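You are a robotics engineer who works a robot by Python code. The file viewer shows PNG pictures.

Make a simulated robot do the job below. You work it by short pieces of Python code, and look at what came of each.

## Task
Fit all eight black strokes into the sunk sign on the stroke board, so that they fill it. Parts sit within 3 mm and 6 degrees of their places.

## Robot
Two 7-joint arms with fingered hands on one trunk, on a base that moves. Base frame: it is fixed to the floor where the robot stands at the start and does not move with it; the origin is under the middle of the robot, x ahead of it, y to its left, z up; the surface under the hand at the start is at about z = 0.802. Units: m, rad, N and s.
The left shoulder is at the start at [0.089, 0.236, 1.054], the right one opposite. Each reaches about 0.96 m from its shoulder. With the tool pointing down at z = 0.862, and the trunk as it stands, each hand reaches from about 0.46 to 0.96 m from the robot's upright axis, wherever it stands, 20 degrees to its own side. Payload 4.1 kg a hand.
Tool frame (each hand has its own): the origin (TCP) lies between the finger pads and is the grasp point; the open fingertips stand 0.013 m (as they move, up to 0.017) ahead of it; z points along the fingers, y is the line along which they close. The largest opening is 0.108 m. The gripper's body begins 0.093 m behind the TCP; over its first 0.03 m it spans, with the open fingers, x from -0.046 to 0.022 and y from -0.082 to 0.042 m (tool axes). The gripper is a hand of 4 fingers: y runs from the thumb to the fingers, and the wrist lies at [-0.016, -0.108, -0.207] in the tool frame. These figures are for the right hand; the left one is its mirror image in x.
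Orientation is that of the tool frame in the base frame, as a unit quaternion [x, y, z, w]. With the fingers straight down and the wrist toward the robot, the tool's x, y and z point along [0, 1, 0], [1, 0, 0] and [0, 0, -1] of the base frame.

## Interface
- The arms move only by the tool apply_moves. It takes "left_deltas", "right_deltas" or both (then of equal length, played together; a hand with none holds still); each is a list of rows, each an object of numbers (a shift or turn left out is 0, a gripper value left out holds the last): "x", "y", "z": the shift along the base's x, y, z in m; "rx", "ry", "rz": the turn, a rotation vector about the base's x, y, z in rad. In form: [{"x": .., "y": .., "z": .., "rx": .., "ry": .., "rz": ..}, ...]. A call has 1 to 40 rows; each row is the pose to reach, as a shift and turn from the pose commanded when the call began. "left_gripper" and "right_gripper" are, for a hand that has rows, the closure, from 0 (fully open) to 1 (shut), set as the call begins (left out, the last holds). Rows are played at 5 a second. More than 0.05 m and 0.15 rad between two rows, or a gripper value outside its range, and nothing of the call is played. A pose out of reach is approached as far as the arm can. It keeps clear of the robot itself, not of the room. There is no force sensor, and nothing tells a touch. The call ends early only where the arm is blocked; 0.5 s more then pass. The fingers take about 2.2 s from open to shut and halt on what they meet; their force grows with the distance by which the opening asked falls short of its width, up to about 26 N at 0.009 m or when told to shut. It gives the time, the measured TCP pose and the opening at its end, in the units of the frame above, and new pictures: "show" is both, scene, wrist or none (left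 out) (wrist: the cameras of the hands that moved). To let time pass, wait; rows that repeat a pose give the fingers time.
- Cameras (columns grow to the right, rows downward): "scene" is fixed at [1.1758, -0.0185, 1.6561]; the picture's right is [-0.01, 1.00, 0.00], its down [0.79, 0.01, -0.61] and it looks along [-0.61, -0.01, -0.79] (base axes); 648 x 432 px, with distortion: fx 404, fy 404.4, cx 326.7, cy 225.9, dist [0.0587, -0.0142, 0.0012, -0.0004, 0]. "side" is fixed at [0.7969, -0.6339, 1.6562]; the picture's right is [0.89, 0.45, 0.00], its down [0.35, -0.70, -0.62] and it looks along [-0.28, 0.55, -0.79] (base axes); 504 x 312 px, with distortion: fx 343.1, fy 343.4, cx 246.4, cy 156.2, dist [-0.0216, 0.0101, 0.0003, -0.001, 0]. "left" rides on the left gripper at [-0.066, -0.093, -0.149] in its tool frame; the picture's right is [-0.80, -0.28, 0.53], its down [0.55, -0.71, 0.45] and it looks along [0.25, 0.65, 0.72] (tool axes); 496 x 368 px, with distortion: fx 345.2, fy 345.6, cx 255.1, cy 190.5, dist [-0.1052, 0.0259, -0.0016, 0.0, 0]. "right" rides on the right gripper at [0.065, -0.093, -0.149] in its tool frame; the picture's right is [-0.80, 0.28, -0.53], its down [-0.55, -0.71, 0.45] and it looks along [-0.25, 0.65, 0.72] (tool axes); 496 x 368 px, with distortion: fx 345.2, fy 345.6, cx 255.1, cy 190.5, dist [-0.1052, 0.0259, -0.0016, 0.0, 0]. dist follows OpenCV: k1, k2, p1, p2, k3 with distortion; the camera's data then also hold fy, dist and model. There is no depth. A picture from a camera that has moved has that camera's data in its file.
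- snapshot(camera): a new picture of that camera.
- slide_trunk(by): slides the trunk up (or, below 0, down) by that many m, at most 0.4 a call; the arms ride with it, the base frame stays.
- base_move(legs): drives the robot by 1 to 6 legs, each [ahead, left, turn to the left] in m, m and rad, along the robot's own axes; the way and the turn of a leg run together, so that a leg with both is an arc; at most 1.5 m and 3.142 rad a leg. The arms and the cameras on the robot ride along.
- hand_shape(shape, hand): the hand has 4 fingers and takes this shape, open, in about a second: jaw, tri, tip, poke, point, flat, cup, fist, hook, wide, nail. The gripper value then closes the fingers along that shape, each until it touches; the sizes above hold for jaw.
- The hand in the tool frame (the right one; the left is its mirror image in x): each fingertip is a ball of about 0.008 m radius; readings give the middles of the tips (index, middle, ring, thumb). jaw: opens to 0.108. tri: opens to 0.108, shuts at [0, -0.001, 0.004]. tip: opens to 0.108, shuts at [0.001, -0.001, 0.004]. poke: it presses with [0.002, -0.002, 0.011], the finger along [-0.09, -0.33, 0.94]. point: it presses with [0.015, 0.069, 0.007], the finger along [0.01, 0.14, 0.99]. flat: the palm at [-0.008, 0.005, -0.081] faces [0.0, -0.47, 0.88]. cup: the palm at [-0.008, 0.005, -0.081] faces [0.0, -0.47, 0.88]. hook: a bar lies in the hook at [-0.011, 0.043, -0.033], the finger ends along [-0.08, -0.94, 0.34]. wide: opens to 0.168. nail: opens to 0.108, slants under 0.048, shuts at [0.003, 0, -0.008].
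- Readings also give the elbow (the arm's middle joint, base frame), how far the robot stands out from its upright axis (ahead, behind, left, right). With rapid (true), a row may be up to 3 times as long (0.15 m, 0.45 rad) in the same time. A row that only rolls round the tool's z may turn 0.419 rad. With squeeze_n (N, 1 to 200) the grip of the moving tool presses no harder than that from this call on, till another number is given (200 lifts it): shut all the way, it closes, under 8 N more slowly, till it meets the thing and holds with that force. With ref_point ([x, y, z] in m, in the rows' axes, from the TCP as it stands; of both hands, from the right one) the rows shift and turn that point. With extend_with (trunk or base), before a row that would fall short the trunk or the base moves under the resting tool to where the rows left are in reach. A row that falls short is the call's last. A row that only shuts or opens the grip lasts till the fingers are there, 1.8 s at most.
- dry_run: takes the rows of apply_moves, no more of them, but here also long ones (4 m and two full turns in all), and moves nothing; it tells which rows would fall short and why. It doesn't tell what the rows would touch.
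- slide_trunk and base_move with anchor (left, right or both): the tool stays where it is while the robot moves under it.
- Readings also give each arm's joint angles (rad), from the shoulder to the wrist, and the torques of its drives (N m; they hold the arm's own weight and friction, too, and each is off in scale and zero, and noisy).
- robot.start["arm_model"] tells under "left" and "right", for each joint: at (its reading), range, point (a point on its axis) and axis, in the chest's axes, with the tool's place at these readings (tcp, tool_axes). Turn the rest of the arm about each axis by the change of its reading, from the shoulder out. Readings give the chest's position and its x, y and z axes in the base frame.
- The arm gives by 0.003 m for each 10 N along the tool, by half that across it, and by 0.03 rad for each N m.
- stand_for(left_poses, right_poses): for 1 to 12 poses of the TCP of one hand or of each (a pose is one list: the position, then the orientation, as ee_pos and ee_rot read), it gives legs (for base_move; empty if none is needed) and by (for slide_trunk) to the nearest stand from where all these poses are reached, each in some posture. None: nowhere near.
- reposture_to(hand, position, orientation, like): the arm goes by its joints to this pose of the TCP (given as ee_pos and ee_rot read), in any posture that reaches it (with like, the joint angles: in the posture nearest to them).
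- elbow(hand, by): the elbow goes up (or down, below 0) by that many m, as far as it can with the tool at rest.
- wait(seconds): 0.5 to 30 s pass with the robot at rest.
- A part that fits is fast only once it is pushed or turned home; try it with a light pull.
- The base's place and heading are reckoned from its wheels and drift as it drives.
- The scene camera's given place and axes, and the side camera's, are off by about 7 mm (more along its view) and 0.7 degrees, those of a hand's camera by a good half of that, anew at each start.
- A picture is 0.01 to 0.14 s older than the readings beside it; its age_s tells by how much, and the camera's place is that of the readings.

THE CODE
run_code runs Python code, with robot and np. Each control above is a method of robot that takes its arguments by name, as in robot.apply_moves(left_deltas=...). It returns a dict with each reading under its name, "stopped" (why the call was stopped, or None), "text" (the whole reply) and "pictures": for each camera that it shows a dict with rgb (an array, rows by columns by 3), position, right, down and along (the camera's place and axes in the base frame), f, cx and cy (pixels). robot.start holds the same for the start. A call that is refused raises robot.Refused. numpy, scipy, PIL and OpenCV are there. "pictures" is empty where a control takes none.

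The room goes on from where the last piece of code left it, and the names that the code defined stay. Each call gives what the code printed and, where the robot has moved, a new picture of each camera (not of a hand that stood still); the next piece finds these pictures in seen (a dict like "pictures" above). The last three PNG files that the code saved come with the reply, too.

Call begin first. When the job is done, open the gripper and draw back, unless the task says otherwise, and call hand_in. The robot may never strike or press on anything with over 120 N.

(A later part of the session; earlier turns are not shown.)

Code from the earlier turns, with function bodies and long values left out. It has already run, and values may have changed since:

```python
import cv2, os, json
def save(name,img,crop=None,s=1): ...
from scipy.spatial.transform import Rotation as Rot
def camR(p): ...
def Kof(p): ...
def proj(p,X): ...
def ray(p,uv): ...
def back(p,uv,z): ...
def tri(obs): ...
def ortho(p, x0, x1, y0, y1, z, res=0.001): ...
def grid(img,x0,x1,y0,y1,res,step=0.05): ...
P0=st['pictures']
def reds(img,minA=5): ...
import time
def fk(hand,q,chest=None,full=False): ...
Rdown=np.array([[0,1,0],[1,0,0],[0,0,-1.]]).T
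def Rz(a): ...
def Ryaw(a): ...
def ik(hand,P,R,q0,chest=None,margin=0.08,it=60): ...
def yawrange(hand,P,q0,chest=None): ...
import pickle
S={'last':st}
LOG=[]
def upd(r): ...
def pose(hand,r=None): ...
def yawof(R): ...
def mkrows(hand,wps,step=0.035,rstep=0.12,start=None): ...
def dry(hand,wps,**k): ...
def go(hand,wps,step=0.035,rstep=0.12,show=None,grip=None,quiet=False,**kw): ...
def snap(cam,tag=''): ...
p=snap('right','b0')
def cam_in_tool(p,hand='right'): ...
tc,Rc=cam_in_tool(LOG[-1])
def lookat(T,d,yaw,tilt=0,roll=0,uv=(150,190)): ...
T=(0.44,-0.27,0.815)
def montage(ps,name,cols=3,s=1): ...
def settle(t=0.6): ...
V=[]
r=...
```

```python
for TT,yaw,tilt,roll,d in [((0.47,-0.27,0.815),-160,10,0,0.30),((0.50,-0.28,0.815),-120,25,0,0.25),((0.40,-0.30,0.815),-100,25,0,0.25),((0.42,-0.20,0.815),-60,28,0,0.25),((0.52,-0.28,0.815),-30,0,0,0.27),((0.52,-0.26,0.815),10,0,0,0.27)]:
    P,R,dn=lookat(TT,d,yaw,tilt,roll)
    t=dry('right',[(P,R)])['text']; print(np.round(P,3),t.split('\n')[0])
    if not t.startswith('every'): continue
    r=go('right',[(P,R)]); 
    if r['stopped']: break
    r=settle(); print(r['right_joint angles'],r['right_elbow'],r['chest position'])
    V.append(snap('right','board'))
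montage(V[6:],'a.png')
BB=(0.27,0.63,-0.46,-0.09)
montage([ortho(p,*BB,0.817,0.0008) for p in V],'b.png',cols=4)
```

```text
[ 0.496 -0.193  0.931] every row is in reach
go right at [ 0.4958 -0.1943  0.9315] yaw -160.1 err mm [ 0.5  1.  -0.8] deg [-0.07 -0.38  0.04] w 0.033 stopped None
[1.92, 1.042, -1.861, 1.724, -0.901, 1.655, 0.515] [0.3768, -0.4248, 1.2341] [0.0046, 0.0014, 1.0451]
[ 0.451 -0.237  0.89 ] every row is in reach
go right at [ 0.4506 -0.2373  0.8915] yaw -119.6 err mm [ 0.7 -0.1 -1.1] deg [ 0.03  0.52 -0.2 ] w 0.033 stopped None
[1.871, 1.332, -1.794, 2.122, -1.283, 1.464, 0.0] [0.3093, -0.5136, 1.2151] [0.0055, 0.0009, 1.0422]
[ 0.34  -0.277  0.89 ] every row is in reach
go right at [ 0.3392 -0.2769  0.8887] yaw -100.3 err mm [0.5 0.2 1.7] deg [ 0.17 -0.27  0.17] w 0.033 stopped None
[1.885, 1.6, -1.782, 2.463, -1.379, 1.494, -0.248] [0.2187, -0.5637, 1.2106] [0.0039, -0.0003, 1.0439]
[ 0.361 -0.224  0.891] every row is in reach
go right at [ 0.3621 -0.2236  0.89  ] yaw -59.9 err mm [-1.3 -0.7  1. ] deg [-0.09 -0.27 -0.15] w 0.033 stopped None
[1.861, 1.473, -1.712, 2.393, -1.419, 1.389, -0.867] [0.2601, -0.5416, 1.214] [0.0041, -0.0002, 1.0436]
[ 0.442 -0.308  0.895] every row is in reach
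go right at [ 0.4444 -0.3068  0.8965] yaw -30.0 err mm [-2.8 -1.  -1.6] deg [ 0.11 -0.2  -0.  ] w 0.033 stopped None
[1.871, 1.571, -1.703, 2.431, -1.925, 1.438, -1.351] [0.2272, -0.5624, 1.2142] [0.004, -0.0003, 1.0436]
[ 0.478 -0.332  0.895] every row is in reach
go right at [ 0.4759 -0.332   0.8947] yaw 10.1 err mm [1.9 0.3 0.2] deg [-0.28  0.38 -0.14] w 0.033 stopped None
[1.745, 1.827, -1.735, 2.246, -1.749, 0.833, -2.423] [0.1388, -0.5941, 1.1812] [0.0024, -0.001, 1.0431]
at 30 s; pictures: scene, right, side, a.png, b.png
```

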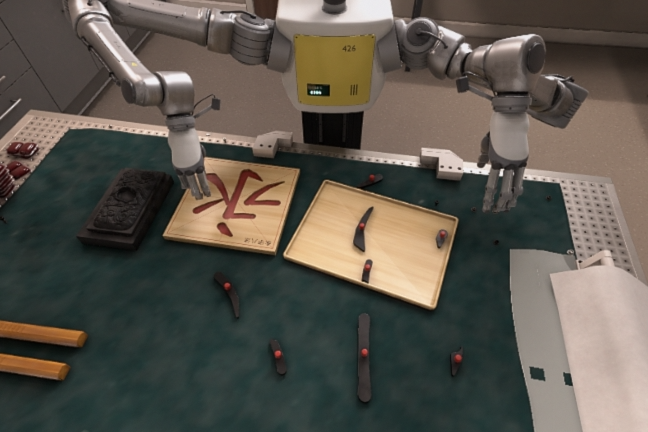

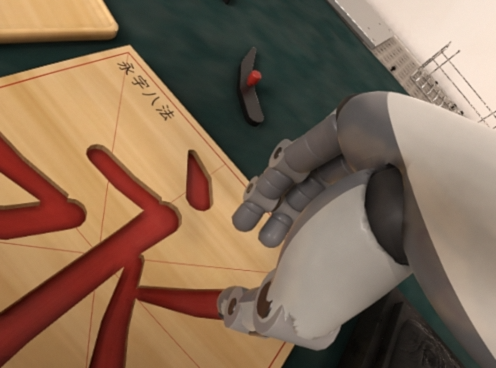

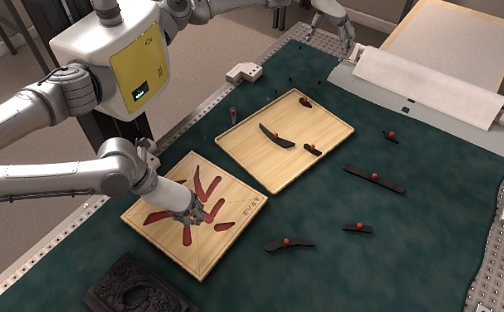

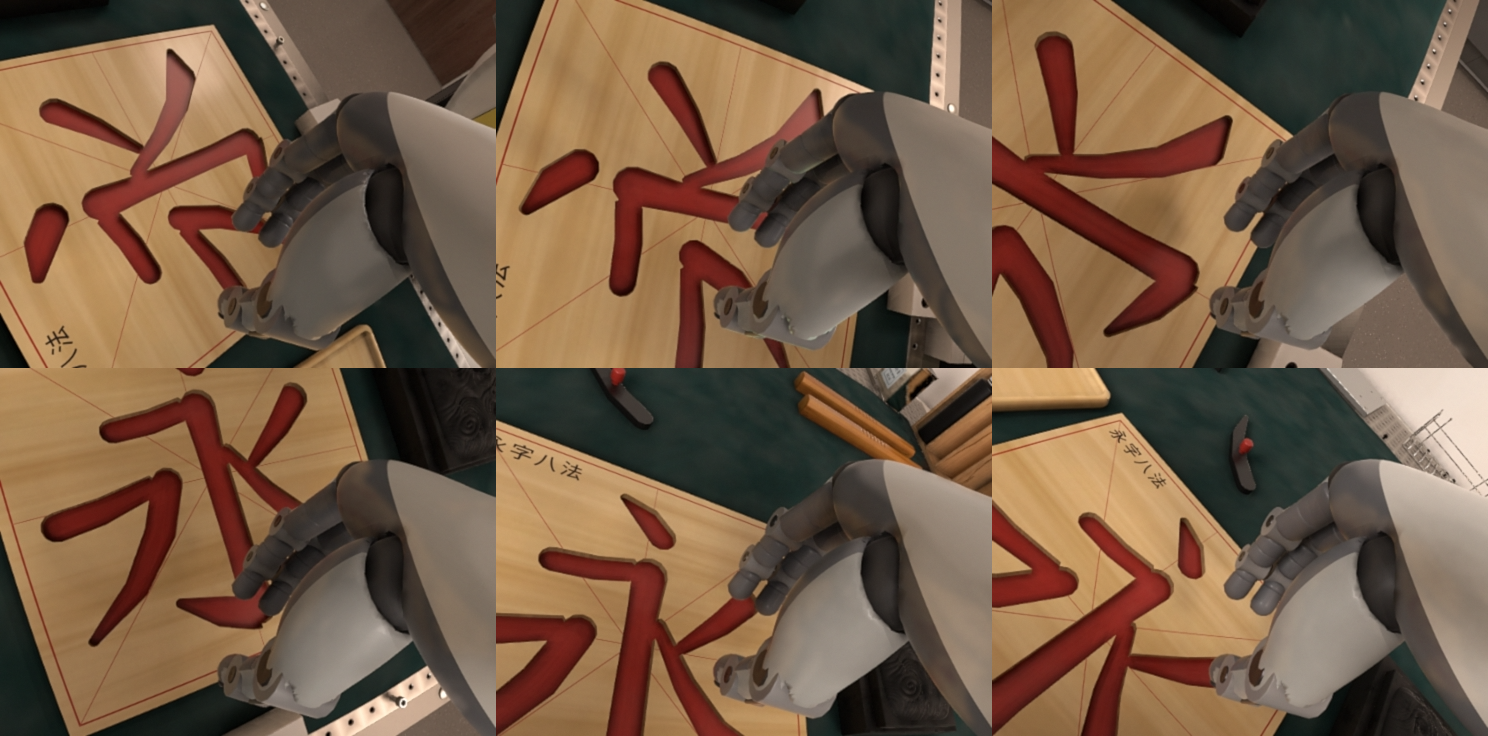

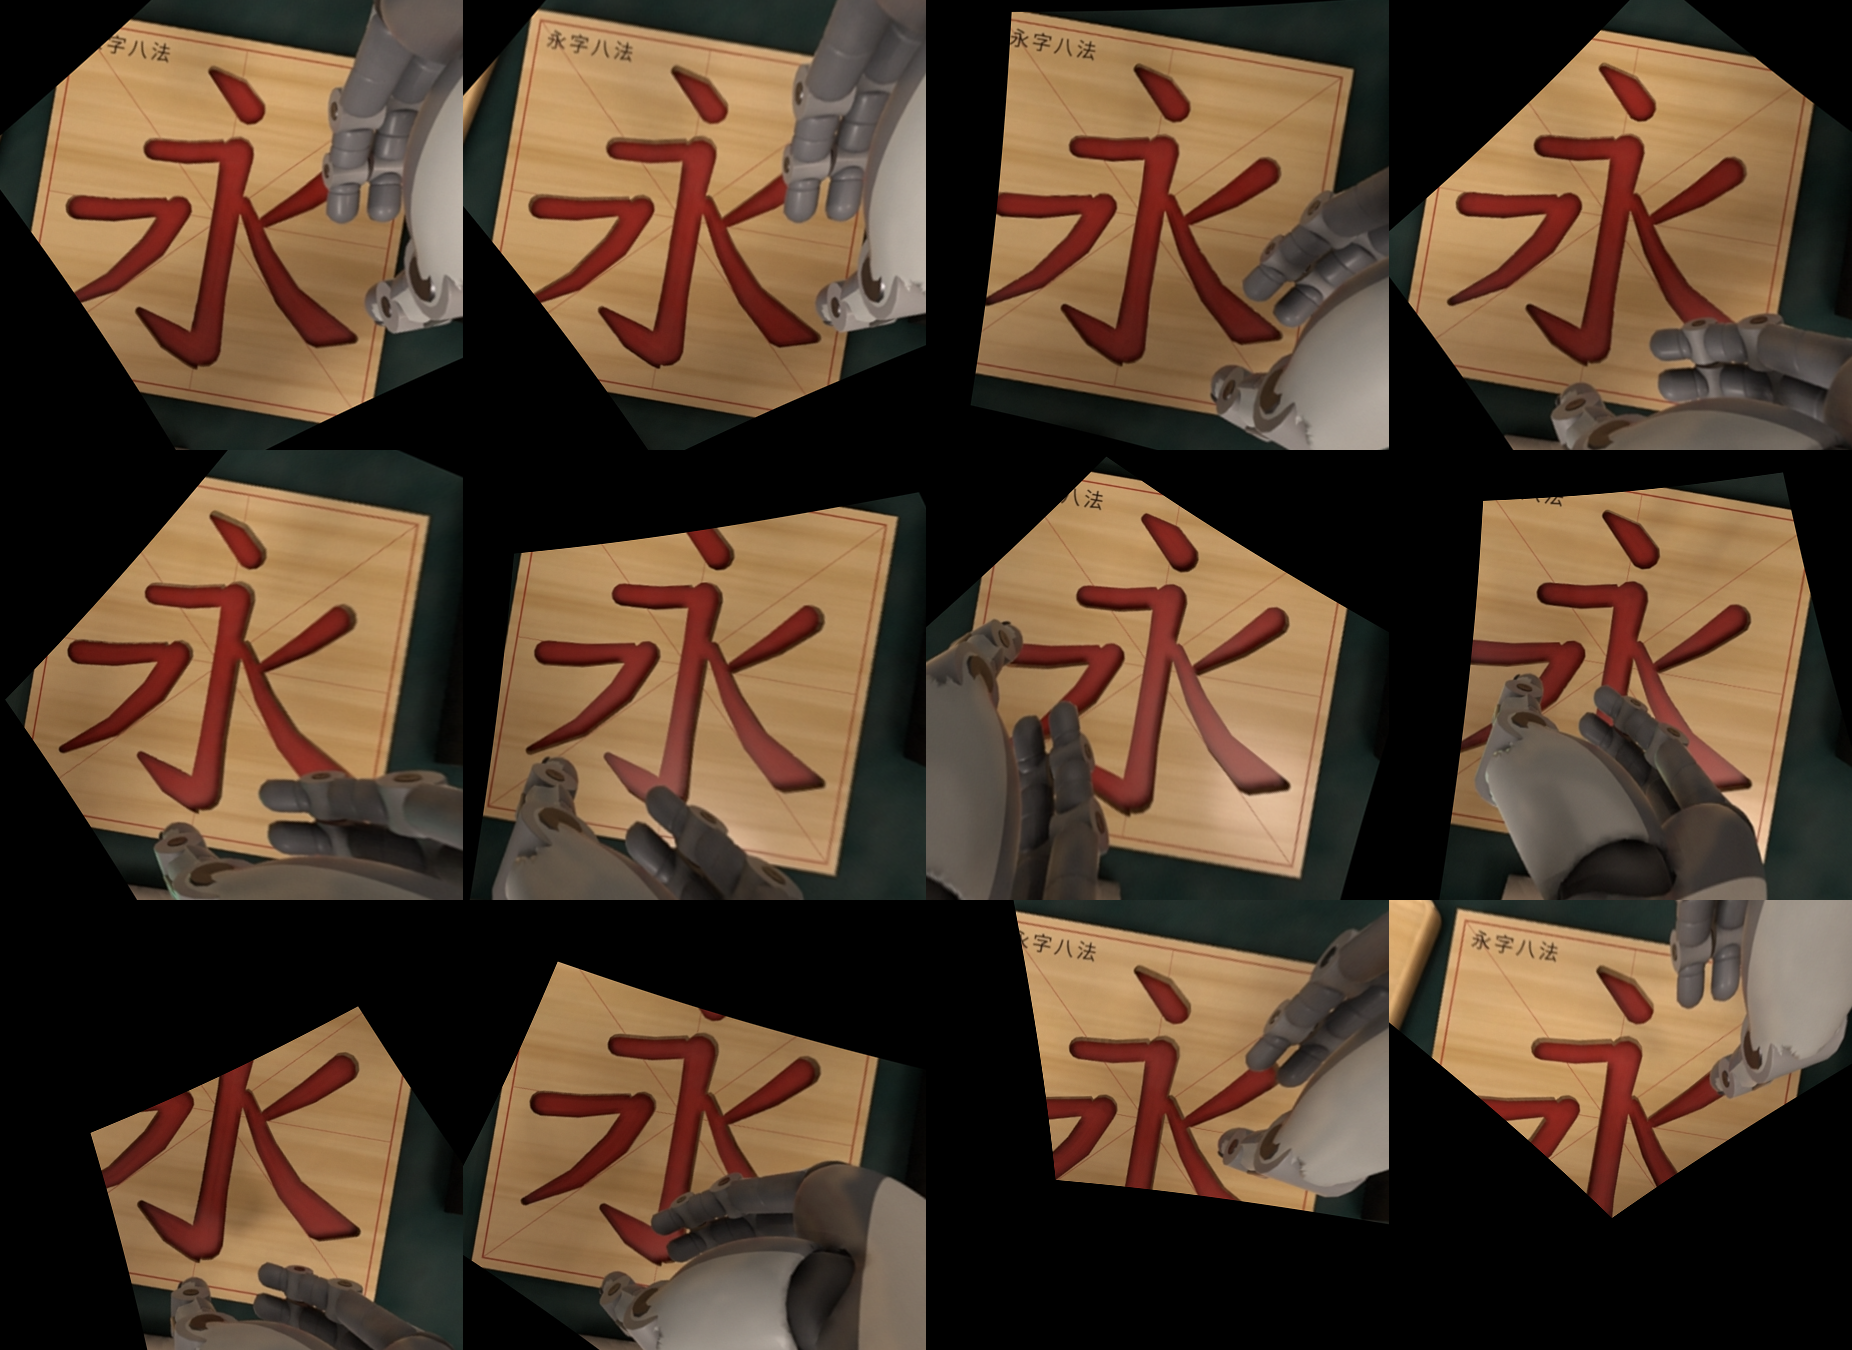

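```python
from scipy.optimize import least_squares
from scipy import ndimage as ndi
HM=np.zeros((368,496),np.uint8)
cv2.fillPoly(HM,[np.array([(222,225),(240,175),(270,132),(335,85),(400,85),(496,110),(496,368),(440,368),(400,300),(340,360),(270,355),(208,330),(208,285),(262,270),(228,245)])],1)
def corr(p,he=None,dp=None):
    # he: correction in camera frame (t,rv); dp: in base frame about the TCP-ish point
    q=dict(p); R=camR(p); C=p['position'].copy()
    U,_,Vt=np.linalg.svd(R); R=U@Vt
    if he is not None:
        C=C+R@he[:3]; R=R@Rot.from_rotvec(he[3:]).as_matrix()
    if dp is not None:
        piv=C+R@(Rc.T@(-tc)); D=Rot.from_rotvec(dp[3:]).as_matrix()
        C=piv+D@(C-piv)+dp[:3]; R=D@R
    q['position']=C; q['right'],q['down'],q['along']=R.T
    return q
def blines(b):
    cx,cy,a,hx,hy=b[:5]; c,s=np.cos(a),np.sin(a)
    f=lambda u,v:np.array([cx+c*u*hx-s*v*hy,cy+s*u*hx+c*v*hy])
    return [(f(1,1),f(1,-1)),(f(1,-1),f(-1,-1)),(f(-1,-1),f(-1,1)),(f(-1,1),f(1,1)),(f(1,1),f(-1,-1)),(f(1,-1),f(-1,1)),(f(1,0),f(-1,0)),(f(0,1),f(0,-1))]
def samp(img,uv):
    return ndi.map_coordinates(img,[uv[...,1],uv[...,0]],order=1,mode='constant',cval=np.nan)
def woodmask(p,hm=HM):
    f=cv2.GaussianBlur(p['rgb'].astype(np.float32),(0,0),1.5)
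    m=(f[...,1]>0.58*f[...,0])&(f[...,2]<0.72*f[...,0])&(f[...,0]>85)&(f[...,1]<0.9*f[...,0])&(hm==0)
    return m
def detect_lines(p,q,b,w=0.004,hm=HM):
    f=p['rgb'].astype(np.float32); G=np.log(f[...,1]+5); wm=woodmask(p,hm).astype(np.float32); out=[]
    offs=np.arange(-w-0.002,w+0.00201,0.0002)
    for li,(A,Bp) in enumerate(blines(b)):
        L=np.linalg.norm(Bp-A); t=(Bp-A)/L; n=np.array([-t[1],t[0]])
        for s in np.arange(0.008,L-0.007,0.005):
            XY=A+t*(s+np.linspace(-0.003,0.003,9))[:,None,None]+n*offs[None,:,None]
            uv=proj(q,np.concatenate([XY,np.full(XY.shape[:2]+(1,),b[5])],-1))
            g=samp(G,uv); 
            if np.isnan(g).any(): continue
            mm=samp(wm,uv).mean(0)
            pr=g.mean(0); d=ndi.gaussian_filter1d(pr,3.5,order=2,mode='nearest')*3.5**2
            d=ndi.gaussian_filter1d(pr,10,mode='nearest')-ndi.gaussian_filter1d(pr,2,mode='nearest')
            k=10+np.argmax(d[10:-10])
            if k<=10 or k>=len(d)-11 or d[k]<0.012: continue
            if mm[max(0,k-10):k+11].min()<0.9: continue
            if abs(pr[k-9]-pr[k+9])>1.5*d[k]+0.02: continue
            o=offs[k]+0.0002*0.5*(d[k-1]-d[k+1])/(d[k-1]-2*d[k]+d[k+1])
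            out.append((li,*proj(q,np.r_[A+t*s+n*o,b[5]])))
    return np.array(out).reshape(-1,3)
def line_res(q,D,b):
    X=back(q,D[:,1:],b[5]); Ls=blines(b); A=np.array([l[0] for l in Ls]); t=np.array([l[1]-l[0] for l in Ls]); t/=np.linalg.norm(t,axis=1,keepdims=True)
    li=D[:,0].astype(int); d=X[:,:2]-A[li]
    return (d[:,1]*t[li,0]-d[:,0]*t[li,1])
b=np.array([0.458,-0.268,np.radians(-9.5),0.136,0.136,0.817]); he=np.zeros(6); dps=np.zeros((len(V),6))
def run_ba(V,b,he,dps,w,sp=0.0007,sr=0.003):
    Ds=[detect_lines(p,corr(p,he,dp),b,w) for p,dp in zip(V,dps)]
    def f(x):
        bb=x[:6];h=x[6:12];d=x[12:].reshape(-1,6); r=[]
        for p,D,dd in zip(V,Ds,d):
            e=line_res(corr(p,h,dd),D,bb)/0.0003
            r.append(np.sign(e)*np.sqrt(np.log1p(e*e)))
        r.append((d/np.r_[[sp]*3,[sr]*3]).ravel()); r.append(h/np.r_[[0.004]*3,[0.007]*3])
        return np.concatenate(r)
    s=least_squares(f,np.r_[b,he,dps.ravel()],x_scale=0.001,max_nfev=25)
    x=s.x; b=x[:6];he=x[6:12];dps=x[12:].reshape(-1,6)
    print([ (len(D),round(1e3*np.median(np.abs(line_res(corr(p,he,dd),D,b))),2)) for p,D,dd in zip(V,Ds,dps)])
    print('b',np.round(b,4),'he',np.round(he*1e3,1))
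    return b,he,dps,s
t0=time.time()
for w in (0.005,0.003,0.002):
    b,he,dps,s=run_ba(V,b,he,dps,w)
print(np.round(dps*1e3,1)); print(np.round(np.sqrt(np.diag(np.linalg.inv(s.jac.T@s.jac)))[:12]*1e3,2),time.time()-t0)
```

```text
[(107, np.float64(0.03)), (118, np.float64(0.04)), (187, np.float64(0.03)), (161, np.float64(0.02)), (173, np.float64(0.04)), (174, np.float64(0.03)), (158, np.float64(0.03)), (134, np.float64(0.02)), (90, np.float64(0.01)), (113, np.float64(0.02)), (93, np.float64(0.03)), (82, np.float64(0.02))]
b [ 0.4554 -0.2672 -0.1694  0.1362  0.1362  0.8198] he [ 2.   1.5  2.2  3.7  2.6 -0.6]
[(170, np.float64(0.02)), (177, np.float64(0.03)), (193, np.float64(0.03)), (175, np.float64(0.02)), (173, np.float64(0.05)), (180, np.float64(0.04)), (166, np.float64(0.03)), (130, np.float64(0.02)), (91, np.float64(0.01)), (140, np.float64(0.02)), (97, np.float64(0.03)), (125, np.float64(0.03))]
b [ 0.4553 -0.2672 -0.1697  0.1363  0.1362  0.8197] he [ 2.   1.5  2.2  3.5  2.6 -0.5]
[(171, np.float64(0.02)), (176, np.float64(0.03)), (193, np.float64(0.03)), (177, np.float64(0.02)), (173, np.float64(0.05)), (187, np.float64(0.04)), (167, np.float64(0.03)), (131, np.float64(0.02)), (91, np.float64(0.01)), (141, np.float64(0.02)), (98, np.float64(0.03)), (124, np.float64(0.03))]
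b [ 0.4553 -0.2672 -0.1697  0.1363  0.1363  0.8197] he [ 2.   1.5  2.2  3.6  2.6 -0.5]
[[-0.4  0.4 -0.3 -0.1 -0.7 -0.5]
 [-0.1 -0.  -0.7  0.9  0.2  0.1]
 [-0.3 -0.   0.9 -0.3 -0.4  0.1]
 [ 1.3  0.1 -0.2  0.1 -1.3  0.8]
 [-0.4 -0.5  0.4 -0.5 -0.2 -0.5]
 [ 0.3  0.3 -0.2  0.2  0.1  0.1]
 [ 0.1  0.1  0.  -0.  -1.7 -0.1]
 [-0.6  0.4 -0.4  1.6  0.3  0.1]
 [-0.5 -0.   0.3  0.1  0.7 -0.9]
 [ 0.4 -0.3 -0.2 -1.2 -0.7  1.3]
 [ 0.8 -0.1  0.5 -1.1 -0.5  1.1]
 [-0.6 -0.4 -0.1  0.2  0.3 -1.3]]
[0.27 0.27 3.02 0.52 0.52 1.09 0.6  0.43 1.1  1.56 1.15 2.71] 15.026269435882568
at 30 s; pictures: none, as the robot has not moved
```

```python
HE={'right':he.copy()}; BRD=b.copy(); ZB=b[5]
VQ=[corr(p,he,dp) for p,dp in zip(V,dps)]
def ortho_img(q,img,x0,x1,y0,y1,z,res,interp=cv2.INTER_CUBIC,border=0):
    xs=x1-np.arange(int(round((x1-x0)/res)))*res; ys=y1-np.arange(int(round((y1-y0)/res)))*res
    X,Y=np.meshgrid(xs,ys,indexing='ij')
    uv=proj(q,np.stack([X,Y,np.full_like(X,z)],-1)).astype(np.float32)
    return cv2.remap(img,uv[...,0],uv[...,1],interp,borderValue=border)
MB=(0.30,0.60,-0.42,-0.12); MR=0.00025
Os=[];Ms=[];Ns=[]
for q in VQ:
    o=ortho_img(q,q['rgb'].astype(np.float32),*MB,ZB,MR)
    vm=np.ones((368,496),np.float32); vm[HM>0]=0; vm[:2]=0; vm[-2:]=0; vm[:,:2]=0; vm[:,-2:]=0
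    m=ortho_img(q,vm,*MB,ZB,MR,cv2.INTER_LINEAR)>0.99
    w=ortho_img(q,cv2.erode(woodmask(q).astype(np.uint8),np.ones((7,7))).astype(np.float32),*MB,ZB,MR,cv2.INTER_LINEAR)*m
    bg=cv2.GaussianBlur(o[...,1]*w,(0,0),20)/(cv2.GaussianBlur(w,(0,0),20)+1e-9)
    n=o[...,1]/np.maximum(bg,30); n[~m]=np.nan
    o[~m]=np.nan; Os.append(o); Ns.append(n)
import warnings; warnings.filterwarnings('ignore')
Omed=np.nan_to_num(np.nanmedian(Os,0)); Nmed=np.nan_to_num(np.nanmedian(Ns,0),nan=1)
save('a.png',np.clip(Omed,0,255).astype(np.uint8))
save('b.png',np.clip(Nmed*200,0,255).astype(np.uint8))
save('c.png',np.clip(np.nan_to_num(Os[11]),0,255).astype(np.uint8),(200,50,1000,700),1.5)
```

```text
at 30 s; pictures: a.png, b.png, c.png
```

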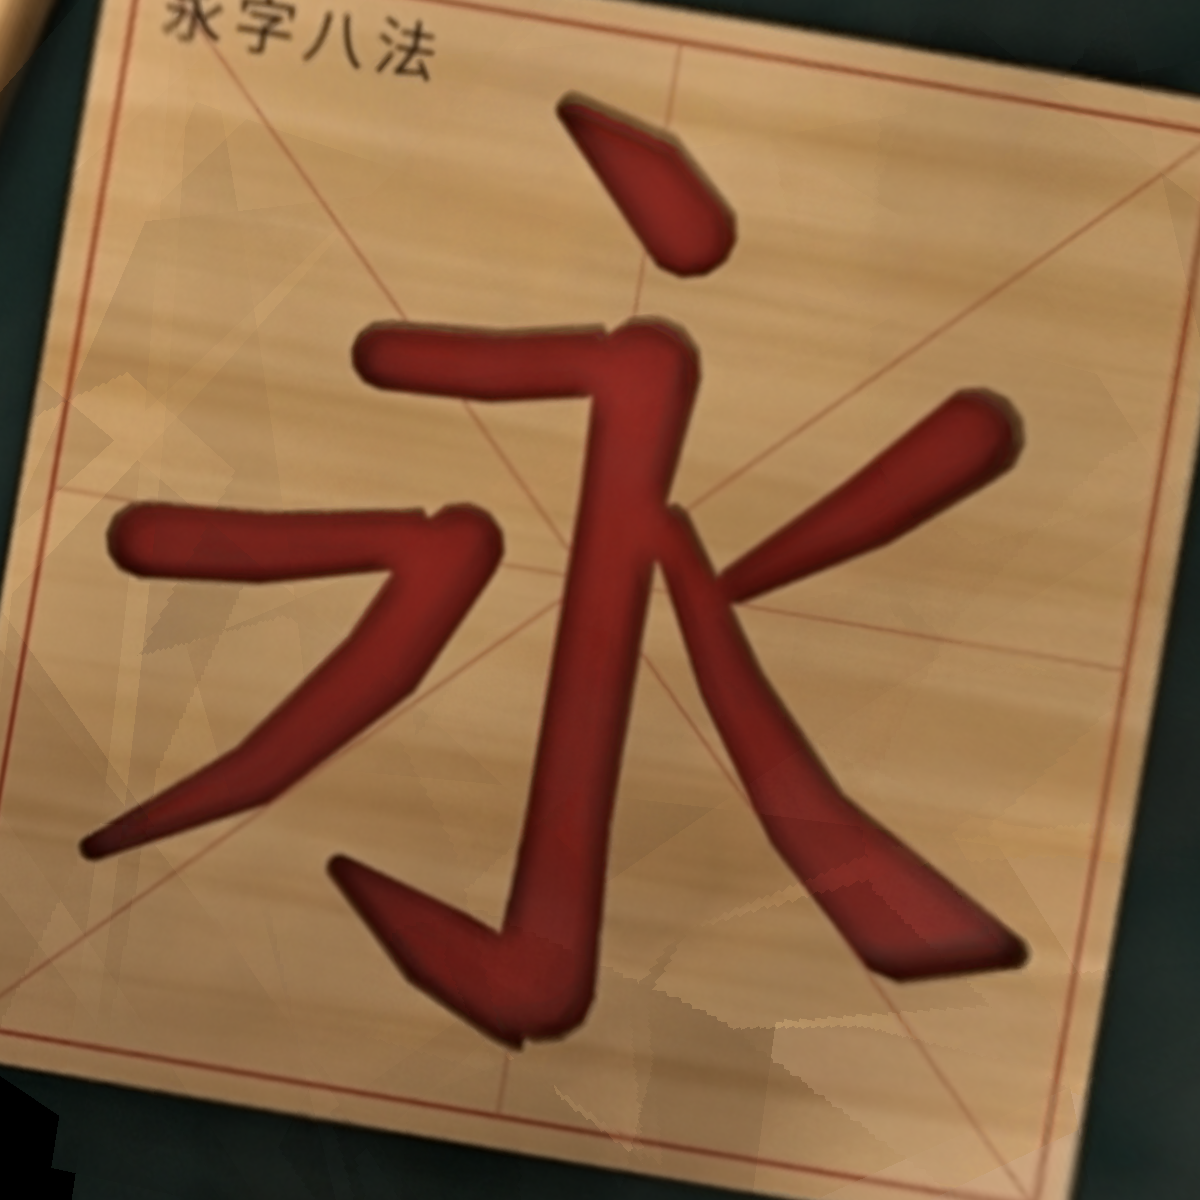

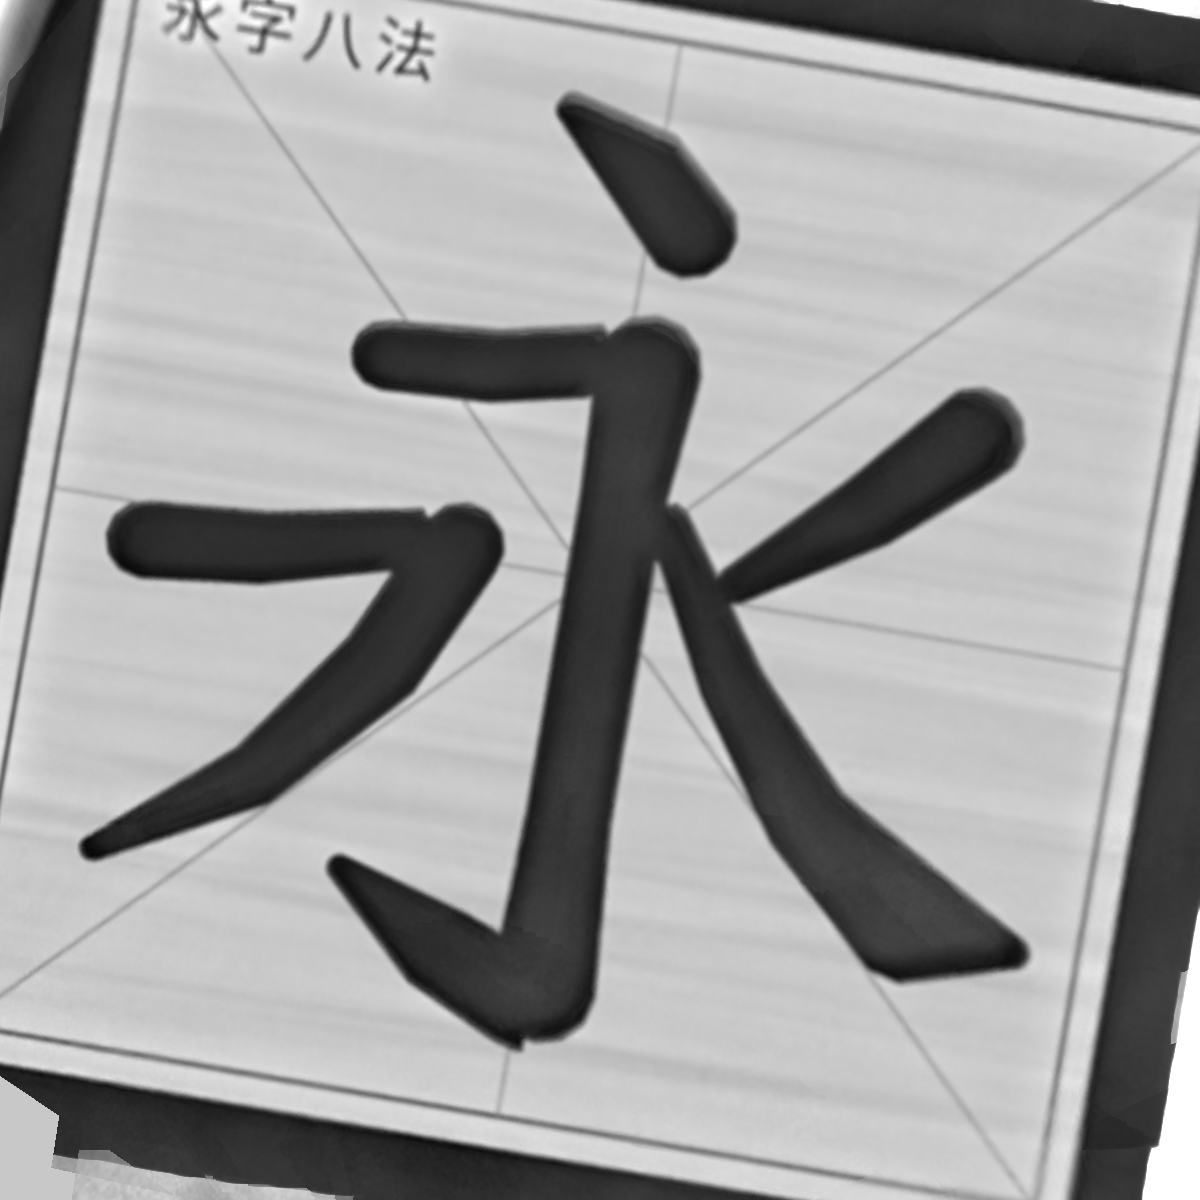

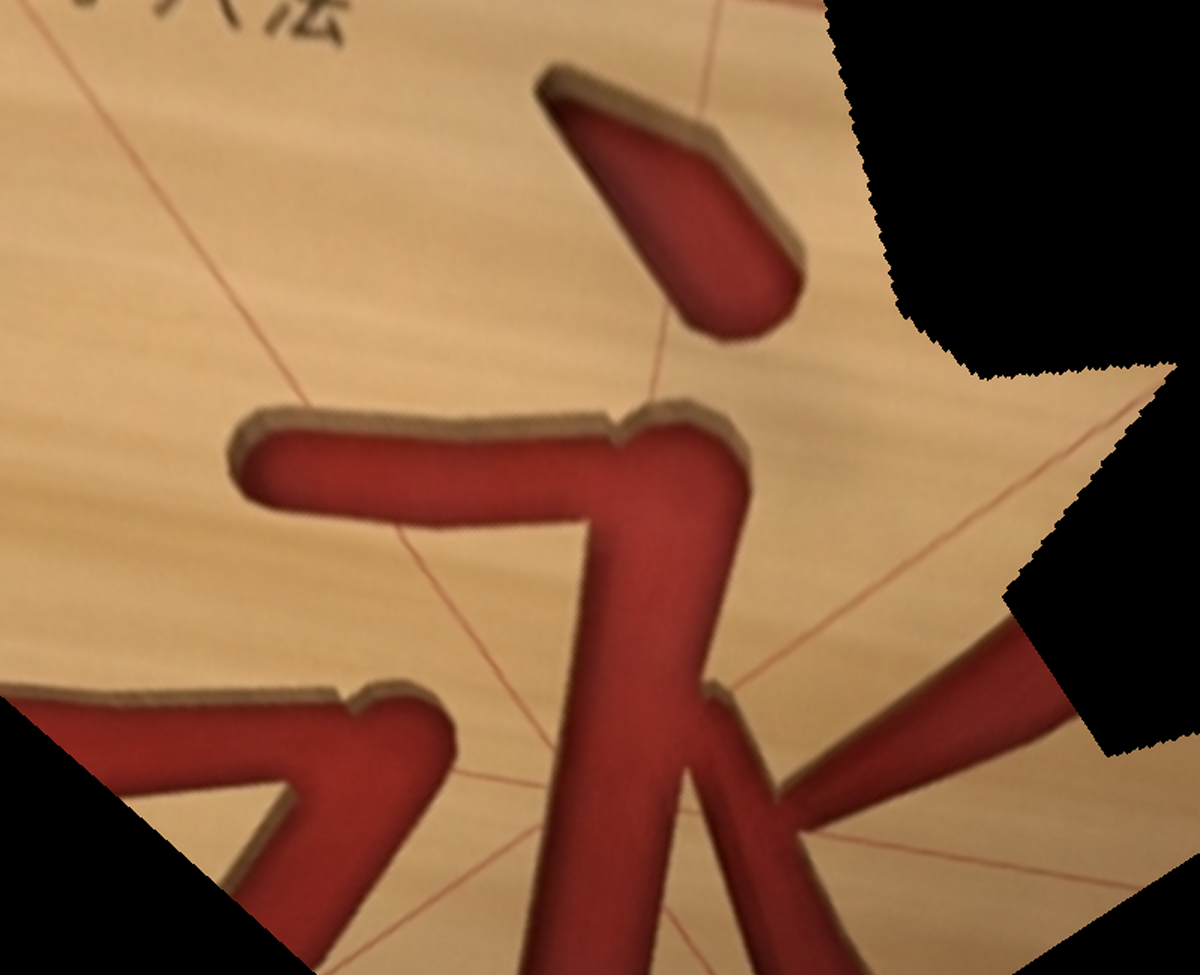

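```python
pickle.dump((LOG,HE,BRD),open('log.pkl','wb'))
PC={'long':(0.715,-0.255),'rise':(0.872,-0.123),'vert':(0.868,0.058),'hook':(0.877,0.25),'horiz':(0.658,0.077),'press':(0.535,0.07),'dot':(0.558,0.273),'short':(0.36,0.103)}
PV={k:[] for k in PC}
def view(name,yaw,tilt,d,hand='right',z=0.81,uv=(150,190),do=True,roll=0):
    P,R,dn=lookat((*PC[name],z),d,yaw,tilt,roll,uv)
    P0_,_=pose(hand); wps=[(P,R)]
    t=dry(hand,wps)['text']; print(name,np.round(P,3),np.round(dn,2),t.split('\n')[0])
    if not t.startswith('every') or not do: return None
    assert P[2]>0.865
    r=go(hand,wps,quiet=True); settle(); p=snap(hand,name); PV[name].append(p); return p
ps=[view('long',-20,28,0.25),view('long',-60,0,0.26),view('rise',0,5,0.25),view('rise',-25,0,0.26),view('horiz',0,25,0.25),view('press',0,28,0.26)]
montage([p for p in ps if p],'a.png')
```

```text
long [ 0.685 -0.312  0.886] [ 0.07 -0.04 -1.  ] every row is in reach
long [ 0.636 -0.245  0.881] [ 0.26 -0.47 -0.84] every row is in reach
rise [ 0.834 -0.186  0.877] [ 0.47 -0.01 -0.89] every row is in reach
rise [ 0.801 -0.16   0.881] [ 0.49 -0.24 -0.84] every row is in reach
horiz [0.645 0.014 0.885] [ 0.13 -0.01 -0.99] every row is in reach
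press [0.526 0.007 0.896] [ 0.08 -0.01 -1.  ] every row is in reach
at 45 s; pictures: scene, right, side, a.png
```

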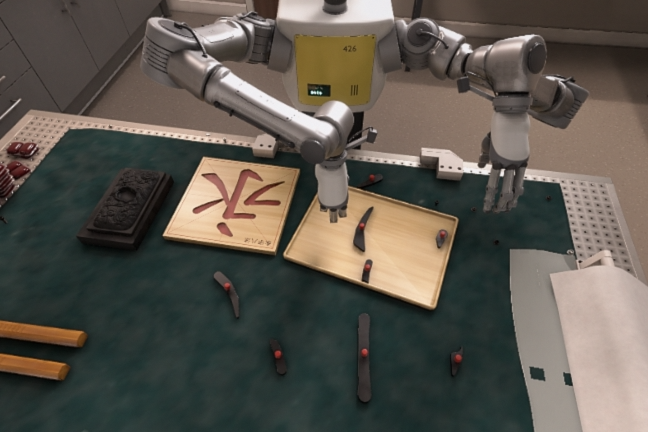

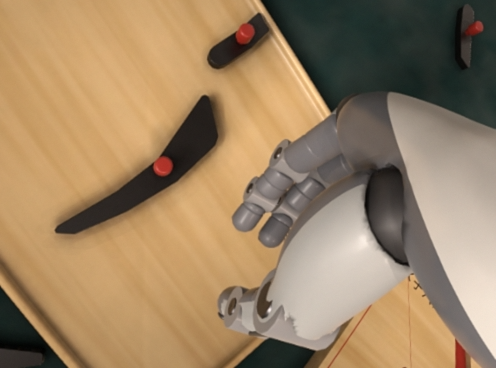

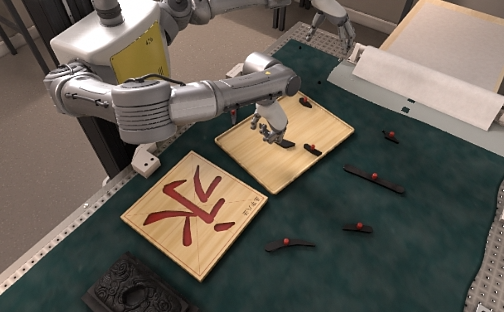

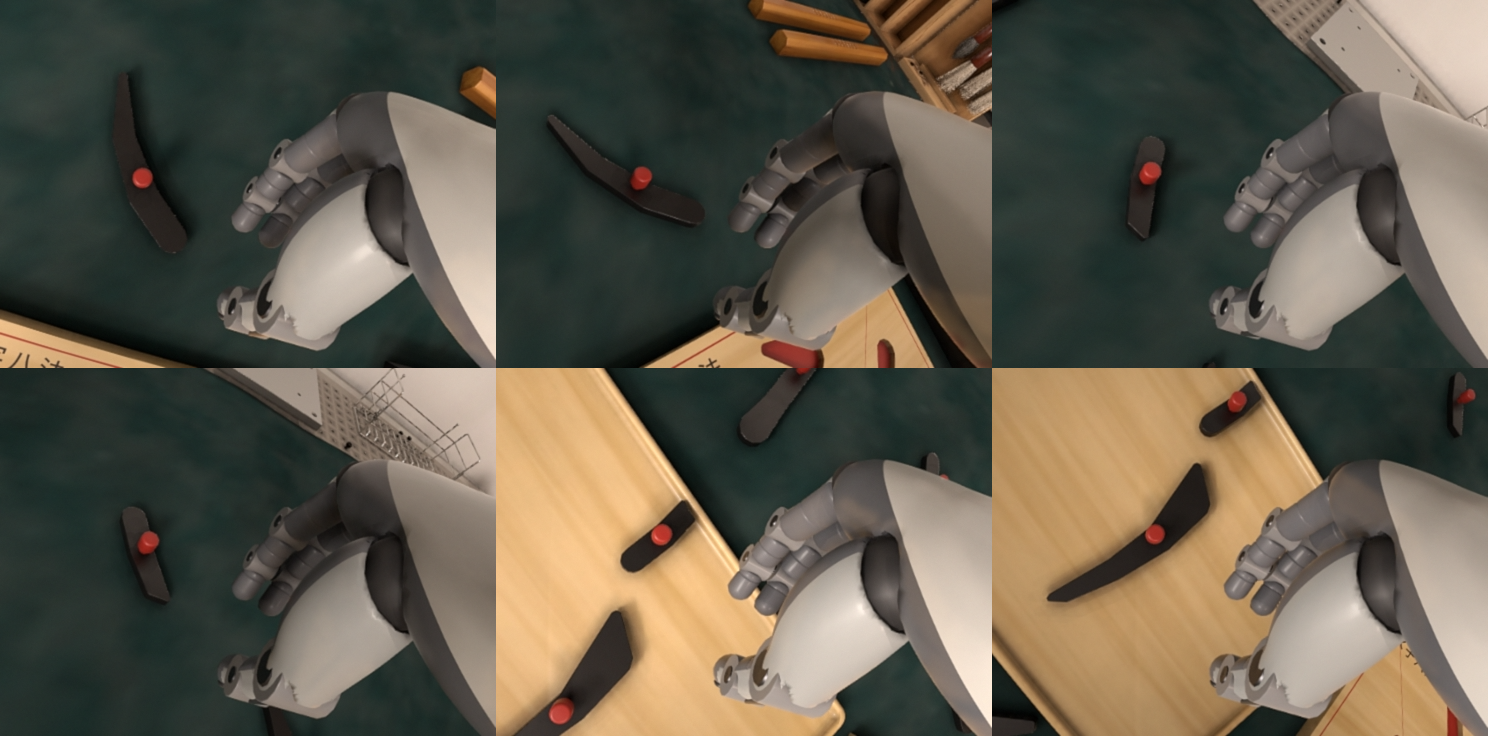

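```python
ps=[view('press',-70,0,0.25),view('horiz',-30,-5,0.27),view('vert',20,0,0.28),view('press',30,5,0.25),view('short',30,28,0.26),view('short',-20,25,0.26)]
montage([p for p in ps if p],'a.png')
def zoom(p,X,half=30,s=8):
    q=corr(p,HE[p['cam']]); u,v=np.round(proj(q,np.array(X))).astype(int)
    im=cv2.copyMakeBorder(p['rgb'],200,200,200,200,0)[v-half+200:v+half+200,u-half+200:u+half+200]
    im=(255*(im/255.)**0.7).astype(np.uint8)
    return cv2.resize(im,None,fx=s,fy=s,interpolation=cv2.INTER_CUBIC)
montage([zoom(p,(*PC[k],0.82)) for k in ('press','long') for p in PV[k]],'b.png')
```

```text
press [0.461 0.089 0.873] [ 0.18 -0.51 -0.84] every row is in reach
horiz [0.574 0.053 0.885] [ 0.53 -0.31 -0.79] every row is in reach
vert [ 0.834 -0.022  0.898] [ 0.51  0.18 -0.84] every row is in reach
press [ 0.534 -0.004  0.877] [ 0.41  0.23 -0.89] every row is in reach
short [0.384 0.043 0.896] [ 0.08  0.03 -1.  ] every row is in reach
short [0.325 0.048 0.895] [ 0.12 -0.05 -0.99] every row is in reach
at 62 s; pictures: scene, right, side, a.png, b.png
```

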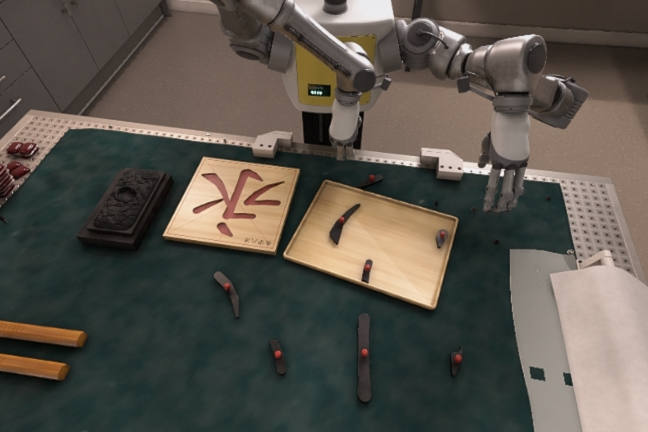

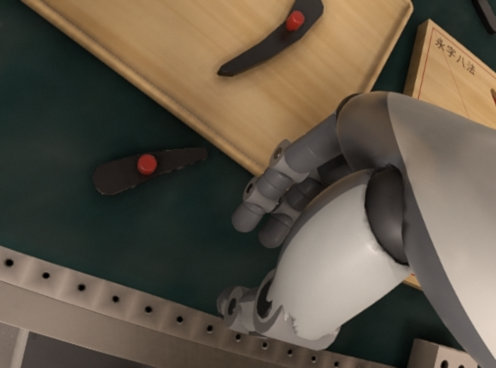

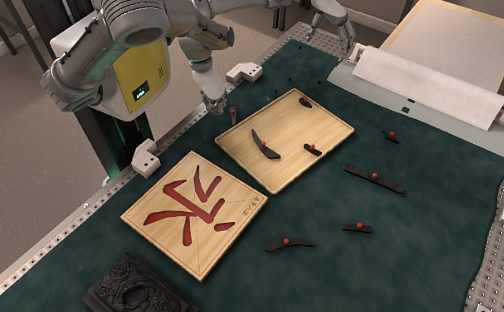

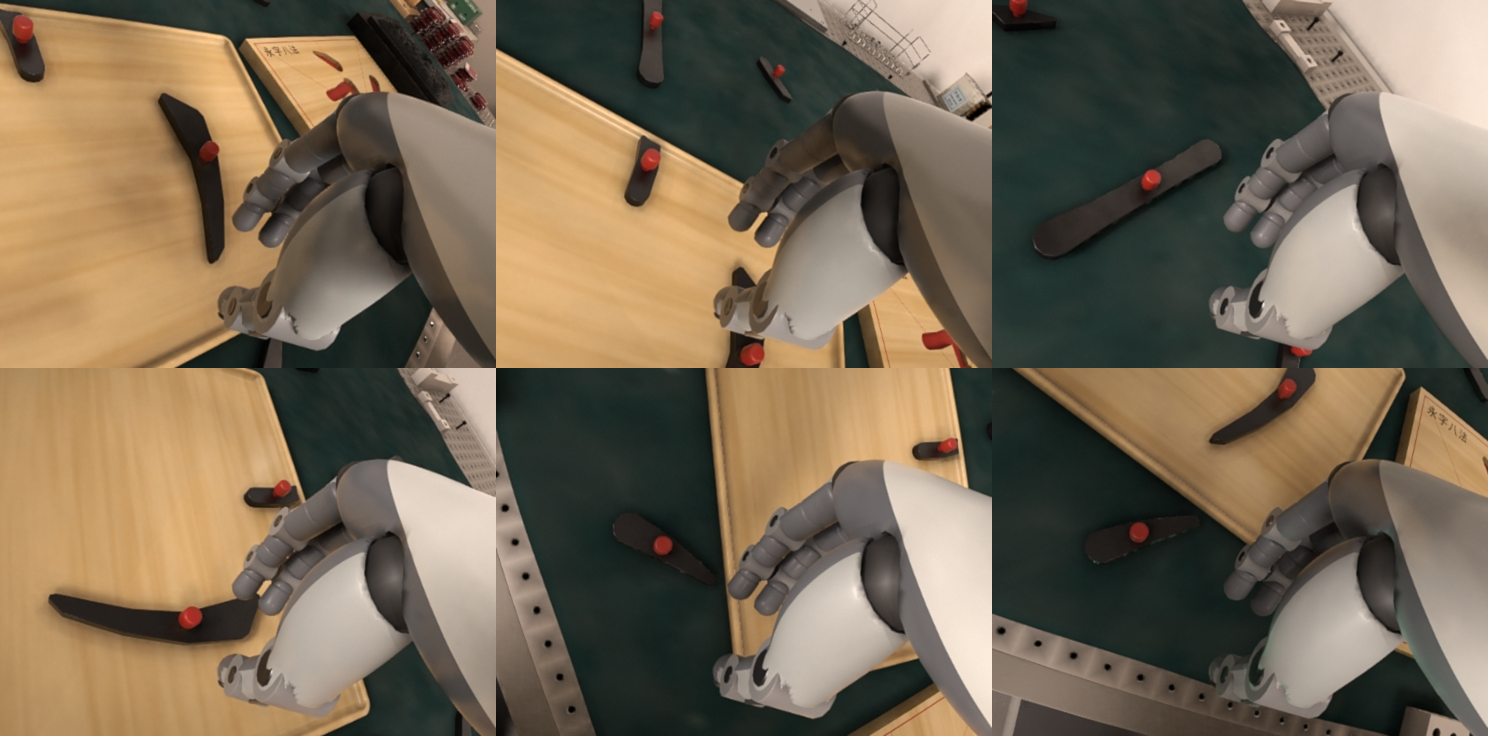

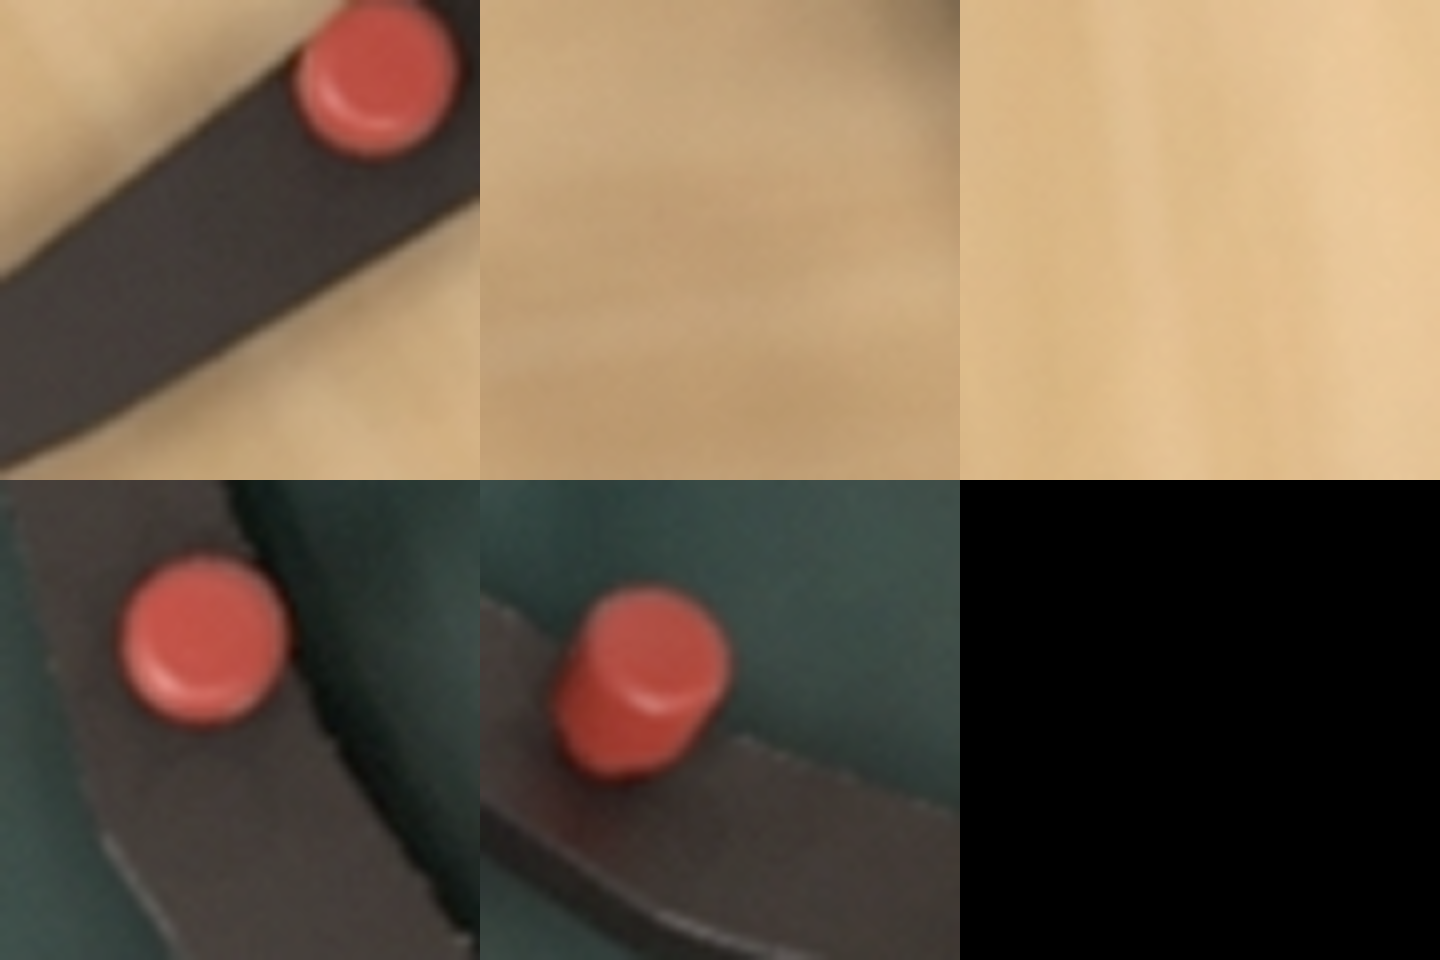

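```python
for p in LOG[-13:]:
    d=p['rd']; print(p['tag'],d['time_s'],d['right_ee_pos'],d['right_joint angles'],d['right_elbow'],d['chest position'])
print(S['last']['text'])
montage([P0['scene']['rgb'][140:330,150:480],seen['scene']['rgb'][140:330,150:480]],'a.png',cols=1,s=3)
```

```text
board 30.4 [0.4757, -0.3317, 0.8947] [1.745, 1.827, -1.735, 2.246, -1.749, 0.833, -2.423] [0.1388, -0.5941, 1.1812] [0.0024, -0.001, 1.0431]
long 32.9 [0.6857, -0.3124, 0.8856] [1.717, 1.1, -1.806, 1.168, -1.241, 1.272, -2.454] [0.3772, -0.4614, 1.1742] [0.0042, 0.0003, 1.0412]
long 35.7 [0.6362, -0.2437, 0.8817] [2.007, 0.939, -2.035, 1.66, -1.655, 1.398, -1.061] [0.3877, -0.39, 1.2524] [0.0046, 0.0001, 1.0419]
rise 38.6 [0.8331, -0.1856, 0.8747] [1.672, 0.757, -1.702, 0.864, -1.414, 0.932, -2.665] [0.4477, -0.357, 1.1391] [0.0051, 0.0001, 1.0419]
rise 40.4 [0.8017, -0.16, 0.8835] [1.852, 0.712, -1.911, 1.089, -1.627, 1.047, -1.876] [0.4421, -0.324, 1.1955] [0.0051, 0.0001, 1.0441]
horiz 42.8 [0.6461, 0.0137, 0.8845] [1.847, 0.592, -1.723, 1.218, -1.288, 1.229, -2.194] [0.4537, -0.2811, 1.1903] [0.0049, 0.0006, 1.044]
press 45.2 [0.5257, 0.004, 0.8964] [1.923, 0.723, -1.717, 1.635, -1.288, 1.218, -1.927] [0.431, -0.3165, 1.2264] [0.0046, 0.0005, 1.0444]
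press 48.5 [0.4599, 0.0902, 0.8722] [2.236, 0.18, -1.913, 1.522, -1.112, 1.545, -0.438] [0.3885, -0.0901, 1.2682] [0.0052, 0.0015, 1.0433]
horiz 50.8 [0.5734, 0.0525, 0.8852] [2.225, 0.356, -1.969, 1.614, -1.557, 1.279, -0.997] [0.3988, -0.1552, 1.2906] [0.0054, 0.0012, 1.0437]
vert 53.5 [0.834, -0.0211, 0.8988] [1.726, 0.538, -1.681, 0.775, -1.299, 0.838, -2.901] [0.4683, -0.2729, 1.137] [0.0046, 0.0, 1.0431]
press 56.3 [0.5344, -0.004, 0.8772] [2.009, 0.831, -1.836, 1.927, -1.702, 0.782, -2.035] [0.4086, -0.3464, 1.2568] [0.0044, 0.0006, 1.0429]
short 58.9 [0.3849, 0.0453, 0.8952] [2.087, 0.635, -1.742, 1.95, -1.253, 1.025, -2.061] [0.4153, -0.2713, 1.2745] [0.0046, 0.0017, 1.0432]
short 61.5 [0.3248, 0.0461, 0.8954] [2.346, 0.545, -1.862, 2.143, -1.203, 0.965, -0.983] [0.36, -0.2126, 1.3444] [0.0039, 0.0012, 1.0427]
time_s: 61.5
left_ee_pos: [0.6018, 0.3045, 1.0368]
left_ee_rot: [0.707, 0.707, -0.001, 0.0]
left_gripper_width: 0.1079
left_shape: jaw
left_fingertips: [[-0.0088, 0.0609, 0.0037], [0.0097, 0.0623, 0.004], [0.0285, 0.0623, -0.0005], [0.0069, -0.0607, 0.0026]]
left_joint angles: [1.042, 1.155, -0.379, 2.159, 1.216, -1.819, 0.99]
left_joint torques: [17.46, 10.33, 8.69, -1.44, -1.46, 0.52, 0.07]
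left_elbow: [0.3264, 0.5365, 1.0372]
right_ee_pos: [0.3248, 0.0461, 0.8954]
right_ee_rot: [0.8, 0.561, -0.123, -0.175]
right_gripper_width: 0.0331
right_shape: tri
right_fingertips: [[0.0093, 0.0242, 0.0043], [-0.0105, 0.0236, 0.0045], [-0.0271, -0.0075, -0.0602], [-0.0019, -0.0248, 0.0039]]
right_joint angles: [2.346, 0.545, -1.862, 2.143, -1.203, 0.965, -0.983]
right_joint torques: [14.56, 8.7, 5.46, -3.24, 0.35, 0.19, -0.23]
right_elbow: [0.36, -0.2126, 1.3444]
trunk travel left (down, up): [-0.55, 0.39]
robot x, y, heading: [-0.0004, 0.0026, 0.002]
stands out: [0.684, 0.289, 0.619, 0.3]
chest position: [0.0039, 0.0012, 1.0427]
chest axes: [[1.0, 0.0, -0.0037], [0.0, 1.0, -0.0016], [0.0037, 0.0016, 1.0]]
at 62 s; pictures: a.png
```

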